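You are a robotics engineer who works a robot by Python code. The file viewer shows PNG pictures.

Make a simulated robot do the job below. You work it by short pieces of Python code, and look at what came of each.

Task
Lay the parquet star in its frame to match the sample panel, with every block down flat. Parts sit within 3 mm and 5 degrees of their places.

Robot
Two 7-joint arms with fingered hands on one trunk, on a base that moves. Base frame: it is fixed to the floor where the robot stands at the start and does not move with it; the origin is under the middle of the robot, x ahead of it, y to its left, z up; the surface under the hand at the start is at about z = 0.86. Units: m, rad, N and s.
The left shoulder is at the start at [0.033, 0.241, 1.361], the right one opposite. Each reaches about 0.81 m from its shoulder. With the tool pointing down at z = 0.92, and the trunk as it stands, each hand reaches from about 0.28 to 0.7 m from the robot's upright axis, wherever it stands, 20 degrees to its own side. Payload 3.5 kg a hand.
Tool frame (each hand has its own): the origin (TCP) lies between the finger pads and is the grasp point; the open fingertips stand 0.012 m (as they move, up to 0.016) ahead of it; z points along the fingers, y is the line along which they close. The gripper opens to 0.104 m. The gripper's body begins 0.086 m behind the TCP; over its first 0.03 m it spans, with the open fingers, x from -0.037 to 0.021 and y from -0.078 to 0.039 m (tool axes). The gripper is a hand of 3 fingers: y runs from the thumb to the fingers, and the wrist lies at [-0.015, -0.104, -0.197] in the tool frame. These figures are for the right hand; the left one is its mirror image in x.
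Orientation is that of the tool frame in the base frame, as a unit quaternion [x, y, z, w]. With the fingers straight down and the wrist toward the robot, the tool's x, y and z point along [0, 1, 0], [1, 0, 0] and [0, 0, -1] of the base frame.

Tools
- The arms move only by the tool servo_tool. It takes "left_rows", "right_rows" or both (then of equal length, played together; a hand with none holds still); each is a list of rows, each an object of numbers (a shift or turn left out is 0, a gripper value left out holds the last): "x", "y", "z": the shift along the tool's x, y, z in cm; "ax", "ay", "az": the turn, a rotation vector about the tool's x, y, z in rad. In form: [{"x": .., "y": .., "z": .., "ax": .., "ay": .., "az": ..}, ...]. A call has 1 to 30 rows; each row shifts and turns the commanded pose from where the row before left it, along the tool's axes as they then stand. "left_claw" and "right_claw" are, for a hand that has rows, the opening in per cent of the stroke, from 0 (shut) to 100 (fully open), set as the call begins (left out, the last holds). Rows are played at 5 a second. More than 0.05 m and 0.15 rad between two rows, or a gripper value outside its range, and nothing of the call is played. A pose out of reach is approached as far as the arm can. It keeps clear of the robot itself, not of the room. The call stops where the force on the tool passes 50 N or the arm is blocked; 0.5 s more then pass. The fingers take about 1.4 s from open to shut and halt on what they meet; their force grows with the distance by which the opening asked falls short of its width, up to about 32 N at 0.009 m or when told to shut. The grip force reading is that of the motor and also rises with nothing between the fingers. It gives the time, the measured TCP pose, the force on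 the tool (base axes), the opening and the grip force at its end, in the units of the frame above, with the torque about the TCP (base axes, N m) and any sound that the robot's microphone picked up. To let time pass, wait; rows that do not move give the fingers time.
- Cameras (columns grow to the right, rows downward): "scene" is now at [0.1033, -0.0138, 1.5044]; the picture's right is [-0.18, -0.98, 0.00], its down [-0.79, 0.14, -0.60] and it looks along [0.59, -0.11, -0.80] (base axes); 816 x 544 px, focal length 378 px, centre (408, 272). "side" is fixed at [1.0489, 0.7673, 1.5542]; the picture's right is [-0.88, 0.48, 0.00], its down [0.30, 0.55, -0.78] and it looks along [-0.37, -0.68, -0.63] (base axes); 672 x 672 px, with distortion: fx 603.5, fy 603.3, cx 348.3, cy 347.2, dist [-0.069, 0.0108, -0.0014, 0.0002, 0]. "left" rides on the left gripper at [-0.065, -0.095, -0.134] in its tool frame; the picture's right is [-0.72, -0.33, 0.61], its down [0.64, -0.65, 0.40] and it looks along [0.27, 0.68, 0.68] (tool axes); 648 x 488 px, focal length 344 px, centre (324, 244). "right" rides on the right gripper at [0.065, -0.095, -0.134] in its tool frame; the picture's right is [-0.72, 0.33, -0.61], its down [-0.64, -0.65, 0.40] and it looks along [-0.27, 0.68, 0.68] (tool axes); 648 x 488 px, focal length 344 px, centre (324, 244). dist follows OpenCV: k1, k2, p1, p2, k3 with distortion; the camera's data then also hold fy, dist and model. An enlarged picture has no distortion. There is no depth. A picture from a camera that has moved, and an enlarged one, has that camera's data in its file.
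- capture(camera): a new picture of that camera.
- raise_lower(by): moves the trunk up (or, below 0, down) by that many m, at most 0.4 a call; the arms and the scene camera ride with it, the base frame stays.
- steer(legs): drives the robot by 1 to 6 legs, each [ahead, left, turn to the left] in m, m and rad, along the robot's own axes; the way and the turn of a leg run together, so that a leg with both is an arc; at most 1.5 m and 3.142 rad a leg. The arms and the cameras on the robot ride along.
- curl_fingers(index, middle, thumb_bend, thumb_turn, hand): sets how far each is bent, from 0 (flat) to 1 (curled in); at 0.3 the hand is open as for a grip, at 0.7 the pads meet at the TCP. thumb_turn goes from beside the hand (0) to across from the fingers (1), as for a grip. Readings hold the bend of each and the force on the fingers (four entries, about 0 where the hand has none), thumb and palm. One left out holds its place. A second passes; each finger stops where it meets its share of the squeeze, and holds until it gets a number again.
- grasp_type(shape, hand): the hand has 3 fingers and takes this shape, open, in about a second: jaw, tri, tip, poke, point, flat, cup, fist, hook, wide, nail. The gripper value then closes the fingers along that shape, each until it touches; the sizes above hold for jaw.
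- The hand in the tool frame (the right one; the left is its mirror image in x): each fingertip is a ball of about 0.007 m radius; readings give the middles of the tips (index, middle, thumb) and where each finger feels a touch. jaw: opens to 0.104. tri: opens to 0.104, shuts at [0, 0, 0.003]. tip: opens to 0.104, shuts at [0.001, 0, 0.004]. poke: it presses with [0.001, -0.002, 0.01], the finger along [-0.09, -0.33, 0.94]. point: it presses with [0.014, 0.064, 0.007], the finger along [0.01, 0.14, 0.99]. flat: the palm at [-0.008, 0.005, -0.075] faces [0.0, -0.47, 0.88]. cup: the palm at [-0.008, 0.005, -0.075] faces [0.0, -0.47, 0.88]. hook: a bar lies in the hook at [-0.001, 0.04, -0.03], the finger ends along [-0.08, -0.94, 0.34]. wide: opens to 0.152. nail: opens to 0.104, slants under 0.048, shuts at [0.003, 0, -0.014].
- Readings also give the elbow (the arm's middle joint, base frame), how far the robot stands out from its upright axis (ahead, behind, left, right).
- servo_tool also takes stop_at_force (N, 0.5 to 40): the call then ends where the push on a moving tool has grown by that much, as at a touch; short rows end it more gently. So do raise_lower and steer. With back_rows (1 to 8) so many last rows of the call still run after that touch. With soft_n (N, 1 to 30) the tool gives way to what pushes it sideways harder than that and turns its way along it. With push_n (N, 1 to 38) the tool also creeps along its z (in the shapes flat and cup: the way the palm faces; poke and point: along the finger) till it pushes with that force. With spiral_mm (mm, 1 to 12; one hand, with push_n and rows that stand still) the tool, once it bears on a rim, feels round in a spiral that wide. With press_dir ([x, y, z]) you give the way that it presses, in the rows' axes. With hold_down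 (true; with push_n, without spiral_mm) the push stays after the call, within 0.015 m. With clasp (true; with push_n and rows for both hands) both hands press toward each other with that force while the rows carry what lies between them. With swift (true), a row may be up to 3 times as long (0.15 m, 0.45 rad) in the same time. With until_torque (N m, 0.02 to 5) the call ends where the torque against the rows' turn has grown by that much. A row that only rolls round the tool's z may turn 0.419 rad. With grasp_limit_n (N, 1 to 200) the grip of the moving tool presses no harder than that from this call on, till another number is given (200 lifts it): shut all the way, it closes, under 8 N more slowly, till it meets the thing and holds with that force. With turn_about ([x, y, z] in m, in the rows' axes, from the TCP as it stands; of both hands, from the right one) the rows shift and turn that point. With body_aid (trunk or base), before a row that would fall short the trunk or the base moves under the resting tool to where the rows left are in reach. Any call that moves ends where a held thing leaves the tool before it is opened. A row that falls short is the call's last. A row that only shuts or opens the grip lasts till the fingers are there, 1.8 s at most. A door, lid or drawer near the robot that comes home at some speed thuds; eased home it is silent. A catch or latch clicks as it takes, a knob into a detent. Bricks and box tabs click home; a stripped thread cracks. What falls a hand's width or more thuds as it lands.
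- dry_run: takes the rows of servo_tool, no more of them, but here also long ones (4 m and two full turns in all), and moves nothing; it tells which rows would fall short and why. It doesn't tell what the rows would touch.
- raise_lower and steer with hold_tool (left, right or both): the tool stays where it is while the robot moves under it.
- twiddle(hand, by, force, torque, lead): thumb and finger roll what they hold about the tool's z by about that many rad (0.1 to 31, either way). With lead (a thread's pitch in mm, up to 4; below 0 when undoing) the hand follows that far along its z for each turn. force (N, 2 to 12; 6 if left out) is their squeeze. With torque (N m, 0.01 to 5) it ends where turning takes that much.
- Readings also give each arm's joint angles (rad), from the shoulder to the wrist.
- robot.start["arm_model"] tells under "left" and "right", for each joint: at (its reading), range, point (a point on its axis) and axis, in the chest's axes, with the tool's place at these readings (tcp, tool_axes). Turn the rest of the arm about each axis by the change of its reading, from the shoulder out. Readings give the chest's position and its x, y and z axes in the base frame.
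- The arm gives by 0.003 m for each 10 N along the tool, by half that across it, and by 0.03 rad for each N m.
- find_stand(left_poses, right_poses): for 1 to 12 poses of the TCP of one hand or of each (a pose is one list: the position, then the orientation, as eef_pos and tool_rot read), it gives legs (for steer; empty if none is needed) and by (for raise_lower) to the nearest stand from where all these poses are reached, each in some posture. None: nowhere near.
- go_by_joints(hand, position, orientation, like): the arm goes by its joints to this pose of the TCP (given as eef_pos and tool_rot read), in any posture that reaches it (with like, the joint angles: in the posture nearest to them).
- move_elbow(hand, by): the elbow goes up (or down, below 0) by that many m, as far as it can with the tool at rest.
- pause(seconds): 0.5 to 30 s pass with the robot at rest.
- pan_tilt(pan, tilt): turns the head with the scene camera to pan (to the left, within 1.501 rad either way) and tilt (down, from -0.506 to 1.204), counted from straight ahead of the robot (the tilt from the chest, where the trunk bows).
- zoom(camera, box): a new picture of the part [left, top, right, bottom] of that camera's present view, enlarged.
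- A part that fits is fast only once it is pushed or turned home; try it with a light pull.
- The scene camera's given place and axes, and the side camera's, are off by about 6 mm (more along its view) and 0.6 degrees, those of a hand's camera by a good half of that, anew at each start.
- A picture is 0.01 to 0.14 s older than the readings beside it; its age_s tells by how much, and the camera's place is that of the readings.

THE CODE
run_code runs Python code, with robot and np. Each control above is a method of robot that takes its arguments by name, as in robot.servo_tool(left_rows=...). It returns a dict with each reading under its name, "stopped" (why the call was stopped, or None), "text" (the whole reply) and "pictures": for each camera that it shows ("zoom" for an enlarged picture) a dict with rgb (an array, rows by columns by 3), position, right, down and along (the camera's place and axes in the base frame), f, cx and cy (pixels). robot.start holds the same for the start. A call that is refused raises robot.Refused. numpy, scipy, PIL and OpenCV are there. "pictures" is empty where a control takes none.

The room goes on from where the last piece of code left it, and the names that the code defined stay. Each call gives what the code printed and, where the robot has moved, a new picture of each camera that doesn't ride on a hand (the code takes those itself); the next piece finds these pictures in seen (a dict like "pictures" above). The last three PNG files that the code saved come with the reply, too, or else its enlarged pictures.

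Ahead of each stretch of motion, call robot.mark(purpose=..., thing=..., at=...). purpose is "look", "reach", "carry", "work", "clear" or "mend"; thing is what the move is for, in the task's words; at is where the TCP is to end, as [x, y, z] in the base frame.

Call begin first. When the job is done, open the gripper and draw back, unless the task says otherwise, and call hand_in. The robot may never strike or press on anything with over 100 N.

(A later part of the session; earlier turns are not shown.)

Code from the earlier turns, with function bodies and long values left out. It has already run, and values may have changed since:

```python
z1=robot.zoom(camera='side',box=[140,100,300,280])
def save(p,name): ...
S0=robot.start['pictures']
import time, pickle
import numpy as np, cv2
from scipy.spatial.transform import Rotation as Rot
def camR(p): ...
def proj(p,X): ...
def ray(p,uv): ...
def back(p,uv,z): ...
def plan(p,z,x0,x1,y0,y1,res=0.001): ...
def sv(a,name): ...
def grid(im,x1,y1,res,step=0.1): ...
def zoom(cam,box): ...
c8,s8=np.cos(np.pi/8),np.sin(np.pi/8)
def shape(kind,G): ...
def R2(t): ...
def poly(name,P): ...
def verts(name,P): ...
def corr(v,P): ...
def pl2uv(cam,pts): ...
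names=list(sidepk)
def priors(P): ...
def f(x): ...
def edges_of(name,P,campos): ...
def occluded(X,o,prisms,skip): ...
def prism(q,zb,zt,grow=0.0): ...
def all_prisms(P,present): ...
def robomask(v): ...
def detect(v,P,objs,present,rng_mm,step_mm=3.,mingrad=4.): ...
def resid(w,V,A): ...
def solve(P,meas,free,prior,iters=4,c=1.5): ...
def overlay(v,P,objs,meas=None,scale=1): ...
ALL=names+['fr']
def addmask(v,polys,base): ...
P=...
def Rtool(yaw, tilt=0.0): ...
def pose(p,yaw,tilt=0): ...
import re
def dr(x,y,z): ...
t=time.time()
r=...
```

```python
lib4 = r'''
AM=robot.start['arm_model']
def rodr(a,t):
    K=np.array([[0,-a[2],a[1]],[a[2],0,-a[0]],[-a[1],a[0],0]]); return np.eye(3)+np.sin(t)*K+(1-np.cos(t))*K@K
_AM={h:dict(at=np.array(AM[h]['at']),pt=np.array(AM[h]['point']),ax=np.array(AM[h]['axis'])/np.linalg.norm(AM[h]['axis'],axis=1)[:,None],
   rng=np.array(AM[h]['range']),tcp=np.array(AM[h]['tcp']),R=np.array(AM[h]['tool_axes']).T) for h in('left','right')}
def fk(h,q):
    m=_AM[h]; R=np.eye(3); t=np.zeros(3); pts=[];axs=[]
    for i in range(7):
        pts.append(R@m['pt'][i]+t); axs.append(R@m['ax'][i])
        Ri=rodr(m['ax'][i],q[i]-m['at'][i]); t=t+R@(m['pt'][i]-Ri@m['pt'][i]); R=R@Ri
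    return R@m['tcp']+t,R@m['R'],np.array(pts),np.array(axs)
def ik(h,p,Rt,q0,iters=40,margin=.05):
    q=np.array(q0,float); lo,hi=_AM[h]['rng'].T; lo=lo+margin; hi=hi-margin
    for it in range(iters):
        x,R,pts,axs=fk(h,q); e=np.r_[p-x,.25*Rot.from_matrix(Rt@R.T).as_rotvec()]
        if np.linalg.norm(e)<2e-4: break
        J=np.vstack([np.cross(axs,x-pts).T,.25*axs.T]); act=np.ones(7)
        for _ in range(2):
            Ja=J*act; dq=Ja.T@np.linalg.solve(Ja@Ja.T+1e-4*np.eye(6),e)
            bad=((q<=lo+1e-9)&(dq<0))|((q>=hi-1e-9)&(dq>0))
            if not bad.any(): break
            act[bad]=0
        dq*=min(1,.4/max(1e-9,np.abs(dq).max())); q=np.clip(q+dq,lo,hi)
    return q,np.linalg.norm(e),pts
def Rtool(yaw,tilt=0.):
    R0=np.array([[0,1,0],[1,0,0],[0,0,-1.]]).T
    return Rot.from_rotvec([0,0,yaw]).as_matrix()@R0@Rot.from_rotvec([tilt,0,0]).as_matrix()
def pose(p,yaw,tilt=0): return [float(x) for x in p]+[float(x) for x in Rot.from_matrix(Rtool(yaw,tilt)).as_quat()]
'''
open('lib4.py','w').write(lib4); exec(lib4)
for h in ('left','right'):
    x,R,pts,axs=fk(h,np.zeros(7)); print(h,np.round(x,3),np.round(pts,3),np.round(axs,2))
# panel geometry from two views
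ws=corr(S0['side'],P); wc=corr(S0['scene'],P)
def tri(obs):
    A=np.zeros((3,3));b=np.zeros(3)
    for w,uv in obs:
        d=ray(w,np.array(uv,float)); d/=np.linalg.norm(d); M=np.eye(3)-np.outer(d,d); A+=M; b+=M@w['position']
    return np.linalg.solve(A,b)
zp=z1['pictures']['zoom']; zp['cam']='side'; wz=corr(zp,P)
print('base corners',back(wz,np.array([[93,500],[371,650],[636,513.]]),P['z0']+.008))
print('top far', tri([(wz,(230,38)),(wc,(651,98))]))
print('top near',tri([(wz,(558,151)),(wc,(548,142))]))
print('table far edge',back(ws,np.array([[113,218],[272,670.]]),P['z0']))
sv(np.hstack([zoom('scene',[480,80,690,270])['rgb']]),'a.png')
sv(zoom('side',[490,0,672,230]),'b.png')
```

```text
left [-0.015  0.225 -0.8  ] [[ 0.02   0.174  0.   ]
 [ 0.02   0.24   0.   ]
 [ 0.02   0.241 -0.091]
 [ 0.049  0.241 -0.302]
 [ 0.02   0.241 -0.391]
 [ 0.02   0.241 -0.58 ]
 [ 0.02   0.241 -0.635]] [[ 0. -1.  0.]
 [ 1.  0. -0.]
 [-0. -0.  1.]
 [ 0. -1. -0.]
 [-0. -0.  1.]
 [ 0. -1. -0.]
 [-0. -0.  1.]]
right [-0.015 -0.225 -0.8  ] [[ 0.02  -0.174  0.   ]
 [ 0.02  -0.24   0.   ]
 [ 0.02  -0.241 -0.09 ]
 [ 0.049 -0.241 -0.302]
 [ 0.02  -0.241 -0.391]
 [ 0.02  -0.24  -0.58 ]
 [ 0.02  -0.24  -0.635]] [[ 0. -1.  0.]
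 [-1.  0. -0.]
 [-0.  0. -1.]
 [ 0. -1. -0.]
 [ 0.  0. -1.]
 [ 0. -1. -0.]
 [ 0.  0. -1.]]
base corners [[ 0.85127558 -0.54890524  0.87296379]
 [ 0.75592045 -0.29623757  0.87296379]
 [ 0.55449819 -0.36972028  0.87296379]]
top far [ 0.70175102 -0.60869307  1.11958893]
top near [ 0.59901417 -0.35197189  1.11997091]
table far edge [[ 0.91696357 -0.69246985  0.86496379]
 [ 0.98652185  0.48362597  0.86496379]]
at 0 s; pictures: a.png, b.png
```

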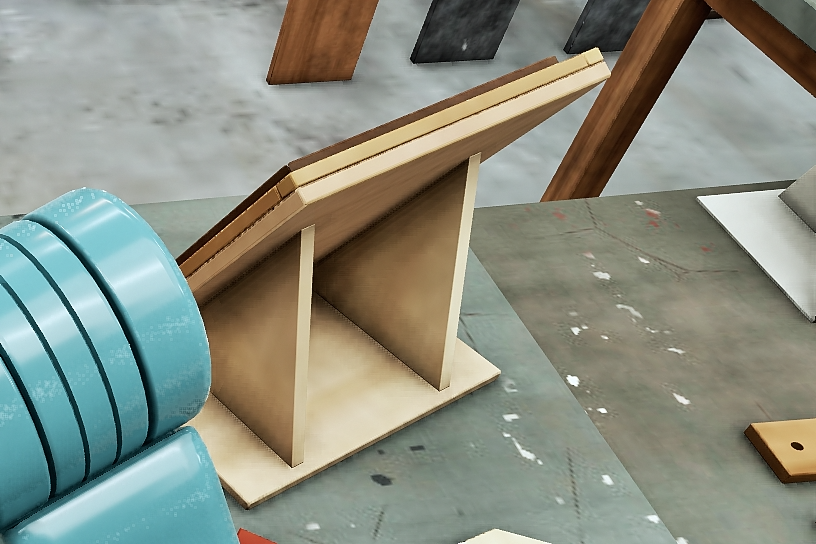

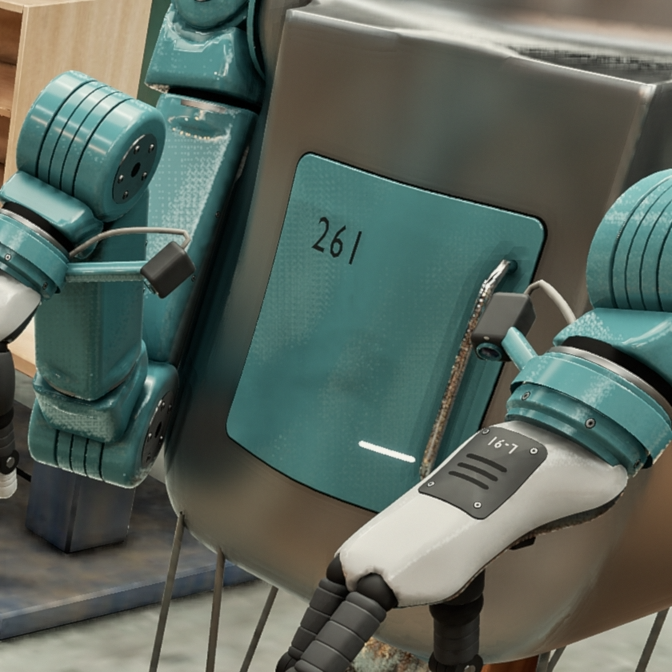

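```python
lib5 = r'''
from scipy.spatial import ConvexHull
_pp=np.array([[.851,-.549,.865],[.756,-.296,.865],[.554,-.370,.865],[.65,-.623,.865],[.702,-.609,1.125],[.599,-.352,1.125],[.725,-.60,1.125],[.622,-.343,1.125],[.84,-.553,.90],[.745,-.30,.90],[.59,-.357,1.11],[.69,-.612,1.11]])
PANEL=ConvexHull(_pp).equations
def panel_d(X): return (np.atleast_2d(X)@PANEL[:,:3].T+PANEL[:,3]).max(1)
A0=.056; W0=.026
def targets(P):
    c=np.array([P['fr.x'],P['fr.y']]); t=P['fr.t']; T={}
    for k,nm in enumerate(['F','L','N','R']):
        a=t+k*np.pi/2; u=np.array([np.cos(a),np.sin(a)])
        T['st'+nm]=(*(c+u*(A0*(1+.5**.5)+W0/2)),a+np.pi/2)
        T['tr'+nm]=(*(c+u*(A0+A0*.5**.5*2/3)),a+np.pi/2)
        for kind,da in(('dk',np.pi/8),('lt',-np.pi/8)):
            T[kind+nm]=(*(c+A0*c8*np.array([np.cos(a+da),np.sin(a+da)])),a+da)
        b=a+np.pi/4; T['sq'+['FL','NL','NR','FR'][k]]=(*(c+A0*(1+.5**.5)*np.array([np.cos(b),np.sin(b)])),a)
    return T
def wrap(a): return (a+np.pi)%(2*np.pi)-np.pi
def clear_of(h,pts,x,Rt,Cp,Cr):
    # returns (torso clearance, bench clearance, panel clearance) for the arm
    s=np.linspace(0,1,5)[:,None]
    up=pts[1]+(pts[3]-pts[1])*(.5+.5*s); fo=pts[3]+(pts[5]-pts[3])*s; ha=pts[5]+(x-Rt[:,2]*.07-pts[5])*s
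    cam=x+Rt@np.array([.065 if h=='right' else -.065,-.095,-.134])
    B=np.vstack([up,fo,ha,cam]); rad=np.r_[[.045]*5,[.05]*5,.055,.05,.045,.04,.035,.025]
    d=np.maximum(np.abs(B-np.array([0,0,-.17]))-np.array([.08,.11,.2]),0); tor=(np.linalg.norm(d,axis=1)-.05-rad).min()
    Wd=B@Cr.T+Cp
    ben=np.hypot(np.maximum(.34+.056*Wd[:,1]-Wd[:,0],0),np.maximum(Wd[:,2]-.885,0))-rad
    return tor,ben[:10].min(),(panel_d(Wd)-rad).min()
'''
open('lib5.py','w').write(lib5); exec(lib5)
T=targets(P)
def chest(bx,by,hd,low):
    pitch=.0368+.45*low; Rz=Rot.from_rotvec([0,0,hd]).as_matrix()
    return np.array([bx,by,0])+Rz@np.array([.367*np.sin(pitch),0,1.361-low]),Rz@Rot.from_rotvec([0,pitch,0]).as_matrix()
seeds=[np.array(s) for s in([.49,.7,-.06,2.1,.7,-1.5,.4],[.3,1.3,.5,1.2,0,-1,0],[.8,1.2,-1.0,1.2,1.2,-1,0])]
def reach(h,p,yaw,Cp,Cr):
    pc=Cr.T@(np.array(p)-Cp); Rc=Cr.T@Rtool(yaw); best=None
    wr=pc+Rc@np.array([.015 if h=='left' else -.015,-.104,-.197]); dist=np.linalg.norm(wr-_AM[h]['pt'][1])
    if dist>.575 or dist<.22: return None,dist
    for s in seeds:
        q,e,pts=ik(h,pc,Rc,s,iters=25,margin=.1)
        if e<1e-3:
            c=clear_of(h,pts,pc,Rc,Cp,Cr)
            if min(c)>0.0: return q,dist
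    return None,dist
t=time.time()
def table(st):
    Cp,Cr=chest(*st); print('stand',st,'shoulder',np.round(Cp+Cr@_AM['left']['pt'][1],3))
    for n in names:
        an={'sq':[0,90,180,270],'st':[90,-90],'dk':[67.5,112.5,-67.5,-112.5],'lt':[67.5,112.5,-67.5,-112.5],'tr':[90,-67.5,-112.5]}[n[:2]]
        ok=[]
        for a in an:
            y=wrap(P[n+'.t']+np.radians(a)); q,d=reach('left',(P[n+'.x'],P[n+'.y'],.883),y,Cp,Cr)
            if q is not None: ok.append('%d(%.2f)'%(np.degrees(y),d))
        print(' ',n,*ok,end=';')
    print()
    for n,(x,y_,th) in T.items():
        an={'sq':[0,90,180,270],'st':[90,-90],'dk':[67.5,112.5,-67.5,-112.5],'lt':[67.5,112.5,-67.5,-112.5],'tr':[90,-67.5,-112.5]}[n[:2]]
        ok=[]
        for a in an:
            y=wrap(th+np.radians(a)); q,d=reach('left',(x,y_,.893),y,Cp,Cr)
            if q is not None: ok.append('%d(%.2f)'%(np.degrees(y),d))
        print(' ',n,*ok,end=';')
    print()
for st in [(.085,0,-1.05,.13),(.085,-.15,-1.05,.13),(.085,0.08,-1.2,.15)]: table(st)
print(time.time()-t)
```

```text
stand (0.085, 0, -1.05, 0.13) shoulder [0.321 0.072 1.229]
  sqA -8(0.57) 81(0.55);  dkA -21(0.54) 23(0.52);  ltA -44(0.52) 0(0.46);  stA -3(0.44);  sqB -97(0.52) -7(0.39) 82(0.37);  dkB 2(0.32) 47(0.31) -132(0.49) -177(0.49);  trA 81(0.37) -75(0.40) -120(0.47);  ltB -16(0.32) 28(0.26) -151(0.44) 163(0.39);  sqC -92(0.36) 177(0.38);  stB 177(0.39);  stC 177(0.34);  dkC;  ltC -138(0.28);  trB -95(0.33);  sqD -175(0.47) -85(0.34) 4(0.37);  trC 3(0.45);  stD 178(0.43) -1(0.34);  ltD -31(0.56);  dkD -11(0.57);  trD;
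  stF -3(0.50);  trF 19(0.49) -25(0.48);  dkF 86(0.55) -48(0.46) -93(0.54);  ltF 41(0.49) 86(0.57) -93(0.54);  sqFL -3(0.44) 86(0.55) -93(0.56);  stL -93(0.50) 86(0.48);  trL -93(0.49) 109(0.53) 64(0.45);  dkL 176(0.57) -138(0.54) 41(0.41) -3(0.37);  ltL -3(0.40) -48(0.44);  sqNL 86(0.43) 176(0.52) -93(0.43) -3(0.32);  stN -3(0.31) 176(0.50);  trN -3(0.33) -160(0.51) 154(0.52);  dkN -93(0.45) -48(0.38) 131(0.55) 86(0.49);  ltN -138(0.51) -93(0.45) 86(0.47) 41(0.40);  sqNR 176(0.56) -93(0.44) -3(0.37) 86(0.50);  stR -93(0.51);  trR 86(0.56) -70(0.47) -115(0.54);  dkR -3(0.43) 41(0.48);  ltR -48(0.41) -3(0.40);  sqFR -93(0.56) -3(0.48);
stand (0.085, -0.15, -1.05, 0.13) shoulder [ 0.321 -0.078  1.229]
  sqA;  dkA 23(0.55);  ltA 0(0.53);  stA -3(0.54);  sqB -7(0.50) 82(0.45);  dkB 2(0.41) 47(0.37) -132(0.57);  trA 81(0.37) -75(0.47) -120(0.52);  ltB -16(0.45) 28(0.38) 163(0.48);  sqC -92(0.46) -2(0.34) 87(0.30) 177(0.44);  stB 177(0.38);  stC -2(0.42);  dkC -96(0.35);  ltC -138(0.28);  trB -95(0.29);  sqD -175(0.38);  trC 3(0.31);  stD 178(0.32);  ltD -31(0.42) 13(0.48);  dkD -11(0.43) 33(0.51) -146(0.45) 168(0.52);  trD -91(0.45);
  stF -3(0.47);  trF 19(0.45) -25(0.47);  dkF 86(0.51) -48(0.47) -93(0.55);  ltF 41(0.44) 86(0.51) -93(0.54);  sqFL -3(0.44) 86(0.52);  stL -93(0.53) 86(0.45);  trL -93(0.52) 109(0.49) 64(0.42);  dkL 176(0.55) -138(0.54) 41(0.37) -3(0.36);  ltL 131(0.55) -3(0.40) -48(0.45);  sqNL 86(0.39) 176(0.51) -93(0.46) -3(0.32);  stN -3(0.27) 176(0.46);  trN -3(0.30) -160(0.49) 154(0.48);  dkN -93(0.45) -48(0.37) 131(0.49) 86(0.42);  ltN -138(0.51) -93(0.46) 86(0.42) 41(0.35);  sqNR 176(0.51) -93(0.42) -3(0.31) 86(0.42);  stR 86(0.50) -93(0.48);  trR 86(0.49) -70(0.44) -115(0.52);  dkR -3(0.39) 41(0.42) -138(0.57);  ltR -48(0.39) -3(0.35) 176(0.55) 131(0.52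);  sqFR -93(0.55) -3(0.44) 86(0.54);
stand (0.085, 0.08, -1.2, 0.15) shoulder [0.33  0.113 1.209]
  sqA -8(0.53) 81(0.52);  dkA -21(0.52) 23(0.50);  ltA -44(0.49) 0(0.44);  stA -3(0.41);  sqB -97(0.48) -7(0.35) 82(0.34) 172(0.48);  dkB 2(0.28) 47(0.28) -132(0.46) -177(0.46);  trA 81(0.37) -75(0.38) -120(0.45);  ltB -16(0.28) -151(0.40) 163(0.36);  sqC -92(0.32) 177(0.35);  stB 177(0.39);  stC 177(0.31);  dkC;  ltC -138(0.28);  trB -95(0.33);  sqD -175(0.49) -85(0.35) 4(0.40);  trC 3(0.48);  stD 178(0.45) -1(0.37);  ltD;  dkD;  trD;
  stF -3(0.50);  trF 19(0.49) -25(0.47);  dkF 86(0.56) -48(0.46) -93(0.53);  ltF 41(0.50) -93(0.53);  sqFL -3(0.44) 86(0.56) -93(0.54);  stL -93(0.48) 86(0.48);  trL -93(0.48) 109(0.53) 64(0.45);  dkL 176(0.57) -138(0.53) 41(0.41) -3(0.36);  ltL -3(0.40) -48(0.42);  sqNL 86(0.44) 176(0.51) -93(0.41) -3(0.32);  stN -3(0.31) 176(0.50);  trN -3(0.33) -160(0.51) 154(0.53);  dkN -93(0.44) -48(0.38) 131(0.56) 86(0.50);  ltN -138(0.51) -93(0.44) 86(0.48) 41(0.40);  sqNR 176(0.56) -93(0.44) -3(0.38) 86(0.52);  stR -93(0.51);  trR -70(0.47) -115(0.54);  dkR -3(0.44) 41(0.50);  ltR -48(0.41) -3(0.41);  sqFR -93(0.56) -3(0.49);
4.318002462387085
at 0 s; pictures: none, as the robot has not moved
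```

```python
lib6 = r'''
def _z(h):
    x,R,pts,axs=fk(h,np.zeros(7)); return dict(S=pts[1],e=pts[3]-pts[1],f=pts[5]-pts[3],R0=R,wt=R.T@(pts[5]-x))
_Z={h:_z(h) for h in('left','right')}
SW=np.radians(np.arange(-60,150,5.))
def aik(h,pc,Rc,sw=SW):
    z=_Z[h]; sg=1 if h=='left' else -1
    Wp=pc+Rc@z['wt']; d=Wp-z['S']; D=np.linalg.norm(d); e=z['e'];f=z['f']; le=np.hypot(e[0],e[2]); lf=np.hypot(f[0],f[2])
    cs=(D*D-le*le-lf*lf)/(2*le*lf)
    if abs(cs)>1: return None
    q4=np.arccos(cs)+np.arctan2(e[0],-e[2])+np.arctan2(-f[0],-f[2])
    R4=rodr(np.array([0,-1.,0]),q4); w0=e+R4@f; a0=w0/np.linalg.norm(w0); b0=e-(e@a0)*a0; b0/=np.linalg.norm(b0); F0=np.c_[a0,b0,np.cross(a0,b0)]
    a=d/D; dn=np.array([0,0,-1.]); dn=dn-(dn@a)*a; dn/=np.linalg.norm(dn); out=np.cross(a,dn)*sg
    b=np.cos(sw)[:,None]*dn+np.sin(sw)[:,None]*out
    F=np.stack([np.broadcast_to(a,b.shape),b,np.cross(a,b)],-1); Rs=F@F0.T
    e1=Rot.from_matrix(Rs).as_euler('YXZ')
    alt=np.abs(wrap(-e1[:,0]-0.9))>2.05
    e1[alt]=np.c_[e1[alt,0]+np.pi,np.pi*sg-e1[alt,1],e1[alt,2]+np.pi]
    Rw=np.transpose(Rs@R4,(0,2,1))@(Rc@z['R0'].T)
    import warnings
    with warnings.catch_warnings():
        warnings.simplefilter('ignore'); e2=Rot.from_matrix(Rw).as_euler('ZYZ')
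    q=np.c_[wrap(-e1[:,0]-.9)+.9,sg*e1[:,1],wrap(sg*e1[:,2]),np.full(len(sw),q4),sg*e2[:,0],-e2[:,1],sg*e2[:,2]]
    return q,z['S']+Rs@e,Wp,D
def quality(h,p,Rw,Cp,Cr,full=False):
    pc=Cr.T@(np.array(p)-Cp); Rc=Cr.T@Rw; r=aik(h,pc,Rc)
    if r is None: return -1.
    q,E,Wp,D=r; lo,hi=_AM[h]['rng'].T
    jm=np.minimum(q-lo,hi-q); jm[:,3]=hi[3]-q[:,3]; jm=jm.min(1)
    S=_Z[h]['S']; s=np.linspace(0,1,5)[None,:,None]
    up=S+(E-S)[:,None]*(.5+.5*s); fo=E[:,None]+(Wp-E)[:,None]*s
    ha=np.vstack([Wp+(pc-Rc[:,2]*.07-Wp)*s[0],pc+Rc@np.array([.065 if h=='right' else -.065,-.095,-.134])])
    B=np.concatenate([up,fo,np.broadcast_to(ha,(len(E),6,3))],1); rad=np.r_[[.045]*5,[.05]*5,.055,.05,.045,.04,.035,.025]
    dd=np.maximum(np.abs(B-np.array([0,0,-.17]))-np.array([.08,.11,.2]),0); tor=(np.linalg.norm(dd,axis=2)-.05-rad).min(1)
    Wd=B@Cr.T+Cp
    ben=(np.hypot(np.maximum(.34+.056*Wd[...,1]-Wd[...,0],0),np.maximum(Wd[...,2]-.885,0))-rad)[:,:10].min(1)
    pan=((Wd@PANEL[:,:3].T+PANEL[:,3]).max(2)-rad).min(1)
    sc=np.minimum.reduce([jm/.2,tor/.02,ben/.03,pan/.02,np.full(len(E),(.578-D)/.02)])
    if full: return sc,q,jm,tor,ben,pan,D,E@Cr.T+Cp
    return sc.max()
'''
open('lib6.py','w').write(lib6); exec(lib6)
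for h in('left','right'):
    x,R,pts,_=fk(h,_AM[h]['at']); q,E,Wp,D=aik(h,x,R); k=np.linalg.norm(E-pts[3],axis=1).argmin(); print(h,np.degrees(SW[k]),np.round(q[k],2),np.round(_AM[h]['at'],2))
AN={'sq':[0,90,180,270],'st':[90,-90],'dk':[67.5,112.5,-67.5,-112.5],'lt':[67.5,112.5,-67.5,-112.5],'tr':[90,-67.5,-112.5]}
def evalstand(st,h='left'):
    Cp,Cr=chest(*st); o={}
    for n in names: o[n]=[quality(h,(P[n+'.x'],P[n+'.y'],.883),Rtool(P[n+'.t']+np.radians(a)),Cp,Cr) for a in AN[n[:2]]]
    for n,(x,y_,th) in T.items(): o['>'+n]=[quality(h,(x,y_,.893),Rtool(th+np.radians(a)),Cp,Cr) for a in AN[n[:2]]]
    return o
def pairq(o,n,tn):
    a=np.array(o[n]); b=np.array(o['>'+tn]); k=n[:2]
    if k=='sq': return min(a.max(),b.max())
    if k in('dk','lt'): return max(min(max(a[0],a[3]),max(b[0],b[3])),min(max(a[1],a[2]),max(b[1],b[2])))
    return np.minimum(a,b).max()
t=time.time(); EV={}
for hd in (-20,-35,-50,-65):
    for by in (-.3,-.2,-.1,0,.1):
        for low in (0,.08,.16):
            EV[(hd,by,low)]=evalstand((.085+.056*by,by,np.radians(hd),low))
print(time.time()-t)
for k,o in EV.items():
    badp=[n for n in names if max(o[n])<.8]; badt=[n for n in T if max(o['>'+n])<.8]
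    if len(badp)+len(badt)<=8: print(k,badp,badt)
```

```text
left 35.0 [ 0.49  0.68 -0.04  2.16  0.68 -1.82  0.4 ] [ 0.49  0.71 -0.06  2.16  0.7  -1.8   0.42]
right 5.0 [ 0.38 -0.12 -0.52  2.23 -0.27 -2.    0.35] [ 0.38 -0.11 -0.52  2.23 -0.27 -2.    0.36]
13.982895612716675
(-20, -0.3, 0.16) ['sqA', 'dkA', 'ltA', 'stA'] ['stF', 'dkF', 'stR']
(-20, -0.2, 0.16) ['sqA', 'dkA', 'ltA', 'ltD', 'dkD', 'trD'] ['stF', 'stR']
(-35, -0.3, 0.08) ['sqA', 'dkA', 'ltA', 'stA'] ['stF', 'dkF']
(-35, -0.3, 0.16) ['sqA', 'dkA', 'ltA', 'stA', 'trC'] []
(-35, -0.2, 0.08) ['sqA', 'dkA', 'ltA', 'stA'] ['stR']
(-35, -0.2, 0.16) ['sqA', 'dkA'] []
(-35, -0.1, 0.08) ['sqA', 'dkA', 'ltD', 'dkD', 'trD'] ['stF', 'ltF', 'stR']
(-35, -0.1, 0.16) ['sqA', 'dkA', 'dkC', 'ltD', 'dkD', 'trD'] []
(-35, 0, 0.16) ['ltD', 'dkD', 'trD'] ['stF', 'ltF', 'stR']
(-50, -0.3, 0) ['sqA', 'dkA', 'ltA', 'stA', 'sqB', 'stC'] ['stF', 'dkF']
(-50, -0.3, 0.08) ['sqA', 'dkA', 'ltA', 'stA'] []
(-50, -0.3, 0.16) ['sqA', 'dkA', 'ltA', 'stA', 'trC'] []
(-50, -0.2, 0) ['sqA', 'dkA', 'ltA', 'stA'] ['stF', 'stR']
(-50, -0.2, 0.08) ['sqA', 'dkA', 'ltA', 'stA'] []
(-50, -0.2, 0.16) ['sqA', 'dkA'] []
(-50, -0.1, 0) ['sqA', 'dkA', 'ltD', 'dkD', 'trD'] ['stF', 'stR']
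(-50, -0.1, 0.08) ['sqA', 'dkA'] []
(-50, -0.1, 0.16) ['sqA', 'ltC'] []
(-50, 0, 0.08) ['sqA', 'ltD', 'dkD', 'trD'] ['stR']
(-50, 0, 0.16) ['dkC', 'ltD', 'dkD', 'trD'] []
(-50, 0.1, 0.08) ['trC', 'ltD', 'dkD', 'trD'] ['stF', 'ltF', 'stR', 'sqFR']
(-50, 0.1, 0.16) ['stC', 'trC', 'ltD', 'dkD', 'trD'] ['ltF', 'stR']
(-65, -0.3, 0.08) ['sqA', 'dkA', 'ltA', 'stA', 'sqB', 'stC', 'trC'] []
(-65, -0.3, 0.16) ['sqA', 'dkA', 'ltA', 'stA', 'sqB', 'stC', 'trC', 'stD'] []
(-65, -0.2, 0) ['sqA', 'dkA', 'ltA', 'stA'] []
(-65, -0.2, 0.08) ['sqA', 'dkA', 'ltA', 'stA'] []
(-65, -0.2, 0.16) ['sqA', 'dkA', 'ltA', 'stA', 'dkC', 'trC', 'stD'] []
(-65, -0.1, 0) ['sqA', 'dkA', 'ltA', 'stA'] []
(-65, -0.1, 0.08) ['sqA'] []
(-65, -0.1, 0.16) ['sqA', 'ltC'] []
(-65, 0, 0) ['sqA', 'dkA', 'ltD', 'dkD', 'trD'] ['stR']
(-65, 0, 0.08) ['sqA', 'dkD', 'trD'] []
(-65, 0, 0.16) ['dkC', 'ltC'] []
(-65, 0.1, 0.08) ['ltD', 'dkD', 'trD'] []
(-65, 0.1, 0.16) ['dkC', 'ltD', 'dkD', 'trD'] []
at 0 s; pictures: none, as the robot has not moved
```

```python
print('rear bench leg foot',back(ws,np.array([[597,362.]]),0.),'machine base',back(ws,np.array([[465,218.],[560,195],[367,148]]),0.))
EV={}
for hd in (-50,-57,-64):
    for by in (-.12,-.08,-.04):
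        for low in (.08,.12,.16):
            o=EV[(hd,by,low)]=evalstand((.085+.056*by,by,np.radians(hd),low))
            badp=[(n,round(max(o[n]),1)) for n in names if max(o[n])<.9]; badt=[n for n in T if max(o['>'+n])<.9]
            print((hd,by,low),badp,badt)
def show(o):
    for n in o:
        th=P[n+'.t'] if n[0]!='>' else T[n[1:]][2]
        print(n,' '.join('%d:%.1f'%(np.degrees(wrap(th+np.radians(a))),s) for a,s in zip(AN[n.strip('>')[:2]],o[n])),end=' | ')
    print()
show(EV[(-57,-.08,.12)])
```

```text
rear bench leg foot [[-0.68897254 -0.34572726  0.        ]] machine base [[-0.96896053 -1.5872745   0.        ]
 [-1.65953668 -1.56185147  0.        ]
 [-1.00699773 -2.74489893  0.        ]]
(-50, -0.12, 0.08) [('sqA', -1.0), ('dkA', np.float64(0.2))] []
(-50, -0.12, 0.12) [('sqA', -1.0)] []
(-50, -0.12, 0.16) [('sqA', -1.0), ('ltC', np.float64(0.8))] []
(-50, -0.08, 0.08) [('sqA', -1.0), ('dkA', np.float64(0.7)), ('dkD', np.float64(0.7)), ('trD', np.float64(-0.1))] []
(-50, -0.08, 0.12) [('sqA', -1.0), ('trD', np.float64(0.9))] []
(-50, -0.08, 0.16) [('sqA', np.float64(-0.1)), ('dkC', np.float64(0.6)), ('ltC', np.float64(0.8))] []
(-50, -0.04, 0.08) [('sqA', -1.0), ('ltD', np.float64(-0.2)), ('dkD', -1.0), ('trD', -1.0)] []
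(-50, -0.04, 0.12) [('sqA', np.float64(0.4)), ('dkC', np.float64(0.5)), ('ltD', np.float64(0.7)), ('dkD', np.float64(-0.4)), ('trD', -1.0)] []
(-50, -0.04, 0.16) [('dkC', np.float64(0.1)), ('dkD', np.float64(0.3)), ('trD', -1.0)] []
(-57, -0.12, 0.08) [('sqA', -1.0), ('dkA', np.float64(0.5))] []
(-57, -0.12, 0.12) [('sqA', -1.0)] []
(-57, -0.12, 0.16) [('sqA', -1.0), ('ltC', np.float64(0.6)), ('sqD', np.float64(0.8))] []
(-57, -0.08, 0.08) [('sqA', -1.0)] []
(-57, -0.08, 0.12) [('sqA', -1.0)] []
(-57, -0.08, 0.16) [('sqA', -1.0), ('dkC', np.float64(0.8)), ('ltC', np.float64(0.5))] []
(-57, -0.04, 0.08) [('sqA', -1.0), ('dkD', np.float64(0.5)), ('trD', -1.0)] []
(-57, -0.04, 0.12) [('sqA', np.float64(0.3)), ('dkC', np.float64(0.7)), ('trD', np.float64(0.4))] []
(-57, -0.04, 0.16) [('sqA', np.float64(0.8)), ('dkC', np.float64(0.3)), ('ltC', np.float64(0.7))] []
(-64, -0.12, 0.08) [('sqA', -1.0), ('dkA', np.float64(0.5))] []
(-64, -0.12, 0.12) [('sqA', -1.0), ('sqD', np.float64(0.8))] []
(-64, -0.12, 0.16) [('sqA', -1.0), ('ltC', np.float64(0.6)), ('sqD', np.float64(0.8))] []
(-64, -0.08, 0.08) [('sqA', -1.0)] []
(-64, -0.08, 0.12) [('sqA', -1.0), ('ltC', np.float64(0.8))] []
(-64, -0.08, 0.16) [('sqA', -1.0), ('ltC', np.float64(0.4)), ('sqD', np.float64(0.8))] []
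(-64, -0.04, 0.08) [('sqA', -1.0), ('trD', np.float64(0.9))] []
(-64, -0.04, 0.12) [('sqA', np.float64(-0.1)), ('dkC', np.float64(0.9)), ('ltC', np.float64(0.8))] []
(-64, -0.04, 0.16) [('sqA', np.float64(0.3)), ('dkC', np.float64(0.5)), ('ltC', np.float64(0.4))] []
sqA -98:-1.0 -8:-1.0 81:-1.0 171:-1.0 | dkA -21:0.3 23:1.8 -156:-1.0 158:-1.0 | ltA -44:0.5 0:3.7 -179:-1.0 135:-1.0 | stA -3:3.3 176:-1.0 | sqB -97:0.1 -7:2.9 82:3.2 172:0.9 | dkB 2:2.6 47:2.1 -132:1.7 -177:0.6 | trA 81:1.8 -75:2.7 -120:2.0 | ltB -16:2.0 28:1.5 -151:1.4 163:1.5 | sqC -92:1.4 -2:1.0 87:0.9 177:1.8 | stB -2:-0.4 177:3.2 | stC 177:1.6 -2:1.0 | dkC -96:1.2 -51:0.3 128:0.2 83:-0.8 | ltC 41:-0.4 86:0.6 -93:0.0 -138:1.0 | trB -95:1.5 106:1.2 61:0.2 | sqD -175:0.8 -85:1.4 4:1.5 94:-0.9 | trC 3:1.0 -154:-1.3 160:-2.5 | stD 178:2.6 -1:0.5 | ltD -31:3.1 13:0.5 -166:-1.0 148:-1.0 | dkD -11:1.9 33:-1.0 -146:2.3 168:-1.0 | trD -91:2.3 111:-1.0 66:-1.0 | >stF 176:-1.0 -3:4.3 | >trF 176:-1.0 19:4.2 -25:5.0 | >dkF 86:1.9 131:-1.0 -48:4.8 -93:1.5 | >ltF 41:2.9 86:1.3 -93:1.6 -138:-1.0 | >sqFL -3:4.6 86:1.6 176:-1.0 -93:0.3 | >stL -93:3.0 86:2.4 | >trL -93:3.3 109:1.7 64:2.3 | >dkL 176:0.5 -138:1.5 41:2.7 -3:2.7 | >ltL 131:0.2 176:-1.0 -3:3.6 -48:4.1 | >sqNL 86:1.5 176:2.0 -93:3.2 -3:1.8 | >stN -3:1.2 176:2.5 | >trN -3:1.6 -160:2.8 154:1.6 | >dkN -93:4.2 -48:3.0 131:0.1 86:1.3 | >ltN -138:2.9 -93:3.8 86:1.5 41:2.3 | >sqNR 176:1.8 -93:4.3 -3:2.3 86:0.4 | >stR 86:1.4 -93:2.8 | >trR 86:1.6 -70:4.0 -115:1.9 | >dkR -3:3.9 41:2.6 -138:-1.0 176:-1.0 | >ltR -48:3.6 -3:3.0 176:-0.2 131:0.1 | >sqFR -93:0.6 -3:2.7 86:-1.0 176:-1.0 |
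at 0 s; pictures: none, as the robot has not moved
```

```python
lib7 = r'''
from scipy.spatial.transform import Slerp
LOG=[]; ST={}
def rd(r):
    if 'left_eef_pos' in r: ST['r']=r; LOG.append({k:v for k,v in r.items() if k not in('pictures',)})
    return r
def tcp(h='left',r=None):
    r=r or ST['r']; return np.array(r[h+'_eef_pos'],float),Rot.from_quat(r[h+'_tool_rot']).as_matrix()
def yaw_of(R): return float(np.arctan2(R[1,1],R[0,1]))
CMD={}
def rows_for(p0,R0,poses):
    rows=[]
    for p,R in poses:
        d=R0.T@(p-p0)*100; w=Rot.from_matrix(R0.T@R).as_rotvec()
        rows.append(dict(x=float(d[0]),y=float(d[1]),z=float(d[2]),ax=float(w[0]),ay=float(w[1]),az=float(w[2]))); p0,R0=p,R
    return rows
def path(p0,R0,wps,p1,R1,dyaw=None,vmax=.042,wmax=.135,n=None,rot=(0.,1.),round_=.035,ease=3):
    # smooth path through the corner points wps; the turn runs over the share rot of the way
    C=np.array([p0]+list(wps)+[p1],float); L=np.r_[0,np.cumsum(np.linalg.norm(np.diff(C,axis=0),axis=1))]+np.arange(len(C))*1e-9
    s=np.linspace(0,L[-1],400); X=np.stack([np.interp(s,L,C[:,i]) for i in range(3)],1)
    if len(wps):
        k=max(1,min(150,int(round_/max(s[1],1e-9))))
        Xp=np.vstack([2*X[0]-X[k:0:-1],X,2*X[-1]-X[-2:-k-2:-1]]); ker=np.hanning(2*k+3)[1:-1]; ker/=ker.sum()
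        X=np.stack([np.convolve(Xp[:,i],ker,'valid') for i in range(3)],1)
    if dyaw is None: dyaw=wrap(yaw_of(R1)-yaw_of(R0))
    res=Rot.from_matrix((Rot.from_rotvec([0,0,dyaw]).as_matrix()@R0).T@R1).as_rotvec()
    u=np.clip((np.linspace(0,1,400)-rot[0])/(rot[1]-rot[0]),0,1); u=.5*u+.5*u*u*(3-2*u)
    cost=np.r_[0,np.cumsum(np.maximum(np.linalg.norm(np.diff(X,axis=0),axis=1)/vmax,np.diff(u)*(abs(dyaw)+np.linalg.norm(res))/wmax))]+np.arange(400)*1e-9
    def prof(m):
        i=np.arange(m); return np.minimum(1,np.minimum((i+1)/ease,(m-i)/ease))
    m=1
    while prof(m).sum()<cost[-1]: m+=1
    if n: m=max(m,n)
    c=np.cumsum(prof(m)); c=c/c[-1]*cost[-1]; out=[]
    for ci in c:
        ui=np.interp(ci,cost,u); out.append((np.array([np.interp(ci,cost,X[:,i]) for i in range(3)]),Rot.from_rotvec([0,0,dyaw*ui]).as_matrix()@R0@Rot.from_rotvec(res*ui).as_matrix()))
    return out
def brief(r,h='left'):
    p,R=tcp(h,r); c=CMD.get(h)
    print('t',r['time'],'stop',r['stopped'],'p',p,'yaw %.2f'%np.degrees(yaw_of(R)),'err',np.round((p-c[0])*1000,2),np.round(Rot.from_matrix(R@c[1].T).as_rotvec()*1000,1),
      'F',r[h+'_contact_force'],'gap',r[h+'_finger_gap'],'grip',r[h+'_grasp_force'],'ff',r[h+'_finger forces'],'\n   tips',r[h+'_fingertips'],'q',r[h+'_joint angles'],'elbow',r[h+'_elbow'])
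    extra=[l for l in r['text'].split('\n') if not l.startswith(('time','left_','right_','trunk travel','robot x','stands','chest','head'))]
    extra+=[l for l in r['text'].split('\n') if 'touch' in l and l.startswith(h)]
    if extra: print('   ',extra)
def play(poses,claw=None,other=None,quiet=False,**kw):
    r=None
    for i in range(0,len(poses),30):
        part=poses[i:i+30]; a=dict(left_rows=rows_for(*CMD['left'],part))
        if claw is not None and i==0: a['left_claw']=float(claw)
        if other: a['right_rows']=rows_for(*CMD['right'],other[i:i+30])
        r=rd(robot.servo_tool(**a,**kw)); CMD['left']=part[-1]
        if other: CMD['right']=other[i:i+30][-1]
        if r['stopped']: break
    if not quiet: brief(r)
    return r
def dry(poses,start=None):
    if len(poses)>30: poses=[poses[i] for i in np.unique(np.round(np.linspace(0,len(poses)-1,30)).astype(int))]
    return robot.dry_run(left_rows=rows_for(*(start or CMD['left']),poses))['text']
def mark(purpose,thing,at): robot.mark(purpose=purpose,thing=thing,at=[round(float(x),4) for x in at])
def zoom(cam,box):
    r=robot.zoom(camera=cam,box=[int(round(b)) for b in box]); p=r['pictures']['zoom']; p['cam']=cam; p['box']=box; return p
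def cap(cam):
    r=robot.capture(camera=cam); p=r['pictures'][cam]; p['cam']=cam; return p
'''
open('lib7.py','w').write(lib7); exec(lib7)
rd(robot.start)
CMD['left']=tcp('left'); CMD['right']=tcp('right')
yaw=wrap(P['stC.t']-np.pi/2); p1=np.array([P['stC.x'],P['stC.y'],.925])
pl=path(*CMD['left'],[],p1,Rtool(yaw),n=11)
pr=path(*CMD['right'],[],np.array([.29,-.35,1.13]),Rtool(-.45),n=11)
print(len(pl),len(pr))
print(robot.dry_run(left_rows=rows_for(*CMD['left'],pl),right_rows=rows_for(*CMD['right'],pr))['text'])
if len(pl)==len(pr):
    mark('reach','border strip',p1)
    r=play(pl,claw=42,other=pr); print(r['text']); print(r['pictures'].keys())
    v=cap('left'); sv(v,'a.png')
```

```text
11 11
right hand would fall short: row 2, 3, 4, 5, 6, 7, 8, 9, 10, 11 (row 2: the arm would meet the robot's body; short by 0.016 m and 0.017 rad; the last pose is in reach with the trunk moved by 0.15 m; with body_aid the robot looks for a place from which the rows are in reach)
left fingertips at the last pose, as now bent (base frame): [[0.506, 0.288, 0.921], [0.508, 0.305, 0.92], [0.389, 0.3, 0.922]]
right fingertips at the last pose, as now bent (base frame): [[0.345, -0.37, 1.127], [0.338, -0.386, 1.126], [0.237, -0.325, 1.128]]
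t 0.9 stop None p [0.4475 0.3201 1.1314] yaw 0.00 err [ -1.66  22.7  206.4 ] [ 0.  0. 46.] F [-0.8, 0.4, -0.4] gap 0.0561 grip 11.8 ff [0.1, 0.0, 0.0, 0.0, 0.0, 0.0] 
   tips [[-0.0065, 0.0347, 0.0041], [0.0106, 0.0342, 0.0042], [-0.0005, -0.0354, 0.0029]] q [0.415, 0.695, -0.072, 2.157, 0.649, -1.726, 0.417] elbow [0.1463, 0.4311, 1.1564]
    ["right hand out of reach, approached as far as the arm can: row 2 (row 2: the arm would meet the robot's body; short by 0.018 m and 0.017 rad)", "left joints allow a turn about the tool's z of: [3.665, -0.524]", "right joints allow a turn about the tool's z of: [0.0, -4.363]"]
time: 0.9
left_eef_pos: [0.4475, 0.3201, 1.1314]
left_tool_rot: [0.707, 0.707, 0.0, 0.0]
left_contact_force: [-0.8, 0.4, -0.4]
left_torque: [0.02, 0.02, 0.03]
left_finger_gap: 0.0561
left_grasp_force: 11.8
left_shape: jaw
left_bend: [0.49, 0.49, 0.47, 0.99]
left_finger forces: [0.1, 0.0, 0.0, 0.0, 0.0, 0.0]
left_fingertips: [[-0.0065, 0.0347, 0.0041], [0.0106, 0.0342, 0.0042], [-0.0005, -0.0354, 0.0029]]
left_joint angles: [0.415, 0.695, -0.072, 2.157, 0.649, -1.726, 0.417]
left_elbow: [0.1463, 0.4311, 1.1564]
right_eef_pos: [0.398, -0.09, 1.1129]
right_tool_rot: [0.712, 0.702, 0.0, 0.0]
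right_contact_force: [0.3, 0.7, 0.0]
right_torque: [-0.01, 0.0, 0.0]
right_finger_gap: 0.1035
right_grasp_force: 0.1
right_shape: jaw
right_bend: [0.3, 0.3, 0.3, 0.97]
right_finger forces: [0.1, 0.0, 0.0, 0.1, 0.0, 0.0]
right_fingertips: [[0.006, 0.0583, 0.0031], [-0.011, 0.0591, 0.0037], [-0.0004, -0.0585, 0.0023]]
right_joint angles: [0.344, -0.127, -0.476, 2.274, -0.297, -2.009, 0.305]
right_elbow: [0.148, -0.1899, 1.0845]
right hand out of reach, approached as far as the arm can: row 2 (row 2: the arm would meet the robot's body; short by 0.018 m and 0.017 rad)
left joints allow a turn about the tool's z of: [3.665, -0.524]
right joints allow a turn about the tool's z of: [0.0, -4.363]
trunk travel left (down, up): [-0.456, 0.298]
robot x, y, heading: [-0.0006, -0.0005, -0.001]
stands out: [0.514, 0.24, 0.507, 0.299]
chest position: [0.0135, -0.001, 1.3616]
chest axes: [[0.9993, 0.0, -0.0367], [0.0, 1.0, 0.0], [0.0367, 0.0, 0.9993]]
head pan, tilt: [-0.18, 0.929]
dict_keys([])
at 1 s; pictures: scene, side, a.png
```

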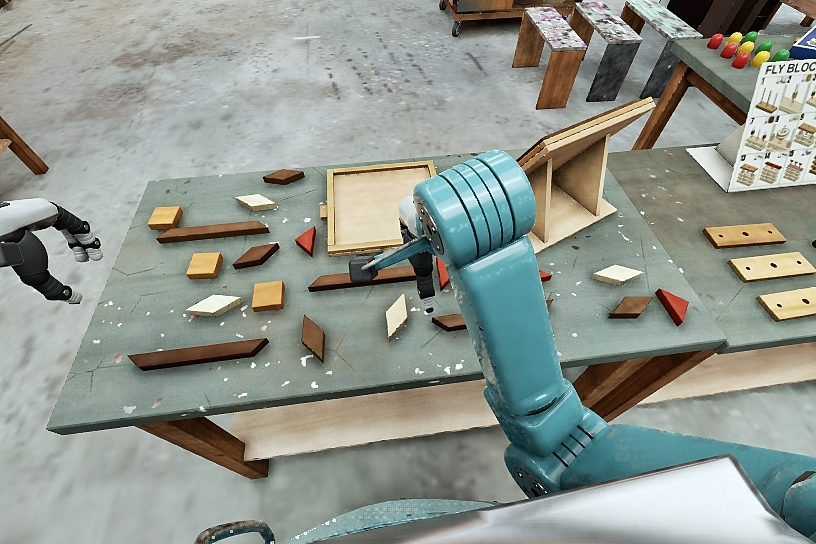

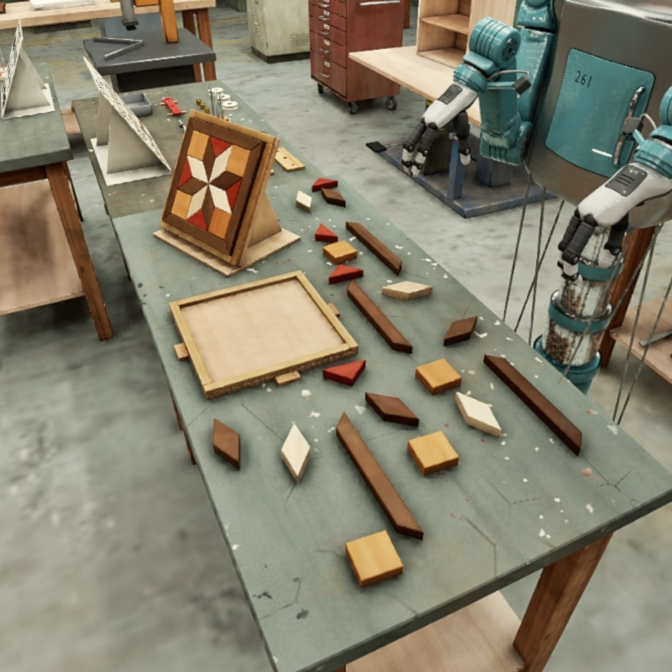

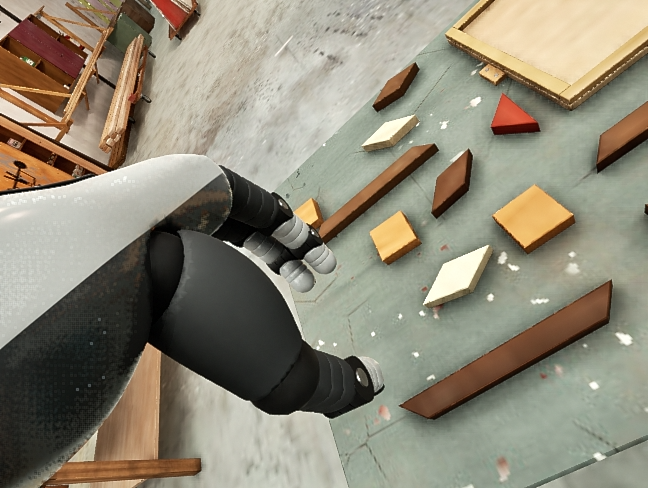

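```python
CMD['left']=pl[1]; CMD['right']=tcp('right')
print(pl[1][0],yaw_of(pl[1][1]))
for tgt,yw,wp in [((.36,-.36,1.08),-.3,[]),((.33,-.38,1.06),-.45,[(.41,-.2,1.08)]),((.30,-.42,1.08),-.6,[(.41,-.22,1.09)]),((.28,-.45,1.10),-.7,[(.41,-.25,1.10)])]:
    pr=path(*CMD['right'],[np.array(w) for w in wp],np.array(tgt),Rtool(yw),n=11,round_=.1)
    print(tgt,len(pr),robot.dry_run(right_rows=rows_for(*CMD['right'],pr))['text'])
```

```text
[0.44768441 0.32157816 1.13291111] -0.003345969932936788
(0.36, -0.36, 1.08) 11 every row is in reach
right fingertips at the last pose, as now bent (base frame): [[0.415, -0.371, 1.076], [0.411, -0.388, 1.075], [0.301, -0.342, 1.077]]
(0.33, -0.38, 1.06) 11 every row is in reach
right fingertips at the last pose, as now bent (base frame): [[0.383, -0.399, 1.056], [0.376, -0.415, 1.055], [0.275, -0.354, 1.057]]
(0.3, -0.42, 1.08) 11 right hand would fall short: row 8 (row 8: joint 4 at its end (1 is at the shoulder); short by 0.011 m and 0.017 rad; the last pose is in reach with the trunk moved by 0.05 m; with body_aid the robot looks for a place from which the rows are in reach)
right fingertips at the last pose, as now bent (base frame): [[0.349, -0.448, 1.076], [0.34, -0.462, 1.075], [0.249, -0.387, 1.077]]
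(0.28, -0.45, 1.1) 12 right hand would fall short: row 8, 9, 10 (row 8: joint 4, 6 at its end (1 is at the shoulder); short by 0.01 m and 0.017 rad; the last pose is in reach with the trunk moved by 0.05 m; with body_aid the robot looks for a place from which the rows are in reach)
right fingertips at the last pose, as now bent (base frame): [[0.326, -0.483, 1.096], [0.316, -0.496, 1.095], [0.233, -0.412, 1.097]]
at 1 s; pictures: scene, side
```

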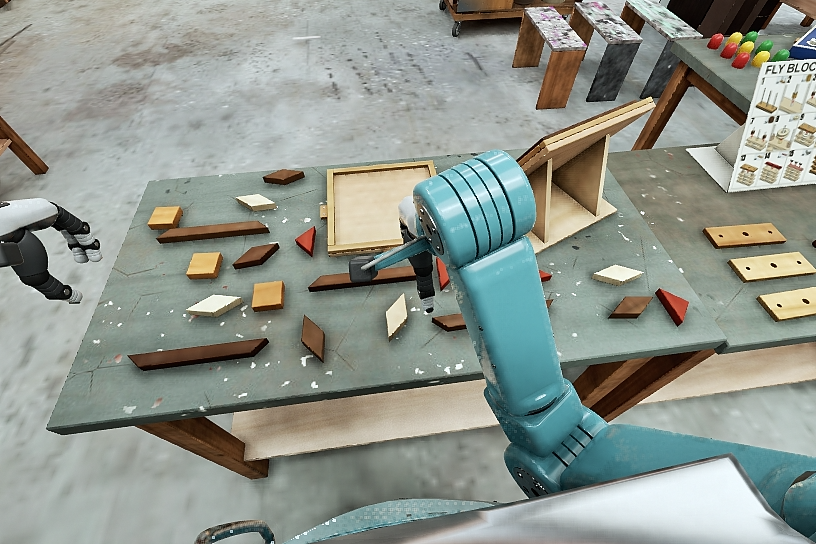

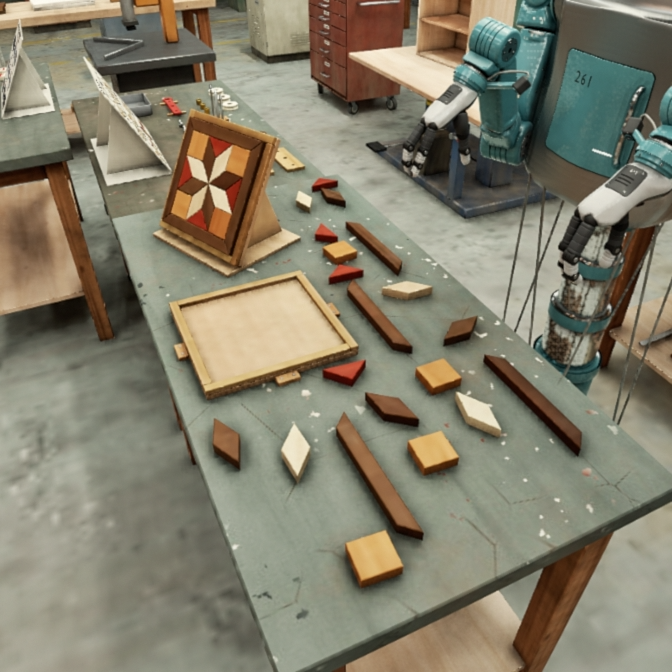

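```python
CMD['left']=tcp('left')
pl=path(*CMD['left'],[],p1,Rtool(yaw),n=11)
pr=path(*CMD['right'],[np.array([.41,-.2,1.08])],np.array([.33,-.38,1.06]),Rtool(-.45),n=11,round_=.1)
txt=robot.dry_run(left_rows=rows_for(*CMD['left'],pl),right_rows=rows_for(*CMD['right'],pr))['text']; print(txt)
if txt.startswith('every row'):
    r=play(pl,claw=42,other=pr)
    v=cap('left'); sv(overlay(v,P,ALL,None,1.5),'a.png'); print({k:x for k,x in v.items() if k!='rgb'})
```

```text
every row is in reach
left fingertips at the last pose, as now bent (base frame): [[0.476, 0.291, 0.922], [0.479, 0.308, 0.922], [0.419, 0.3, 0.923]]
right fingertips at the last pose, as now bent (base frame): [[0.383, -0.399, 1.056], [0.376, -0.415, 1.055], [0.275, -0.354, 1.057]]
t 4.0 stop None p [0.4491 0.2991 0.9266] yaw -2.75 err [-0.06  1.7   1.6 ] [-2.8  0.1 -2.1] F [-1.2, -0.5, -0.3] gap 0.0427 grip 0.1 ff [0.1, 0.0, 0.1, 0.0, 0.0, 0.0] 
   tips [[-0.0057, 0.028, 0.0041], [0.0108, 0.0293, 0.0046], [0.0003, -0.0307, 0.0029]] q [0.094, 0.548, -0.216, 1.827, 0.379, -1.112, 0.298] elbow [0.0737, 0.3943, 1.1009]
    ["left joints allow a turn about the tool's z of: [3.142, -3.316]", "right joints allow a turn about the tool's z of: [1.047, -4.363]"]
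{'position': array([0.3511, 0.2406, 1.0596]), 'right': array([-0.361 , -0.7044, -0.6111]), 'down': array([-0.6207,  0.6706, -0.4064]), 'along': array([ 0.696 ,  0.2326, -0.6793]), 'f': 343.6, 'cx': 324.0, 'cy': 244.0, 'age_s': 0.027, 'cam': 'left'}
at 4 s; pictures: scene, side, a.png
```

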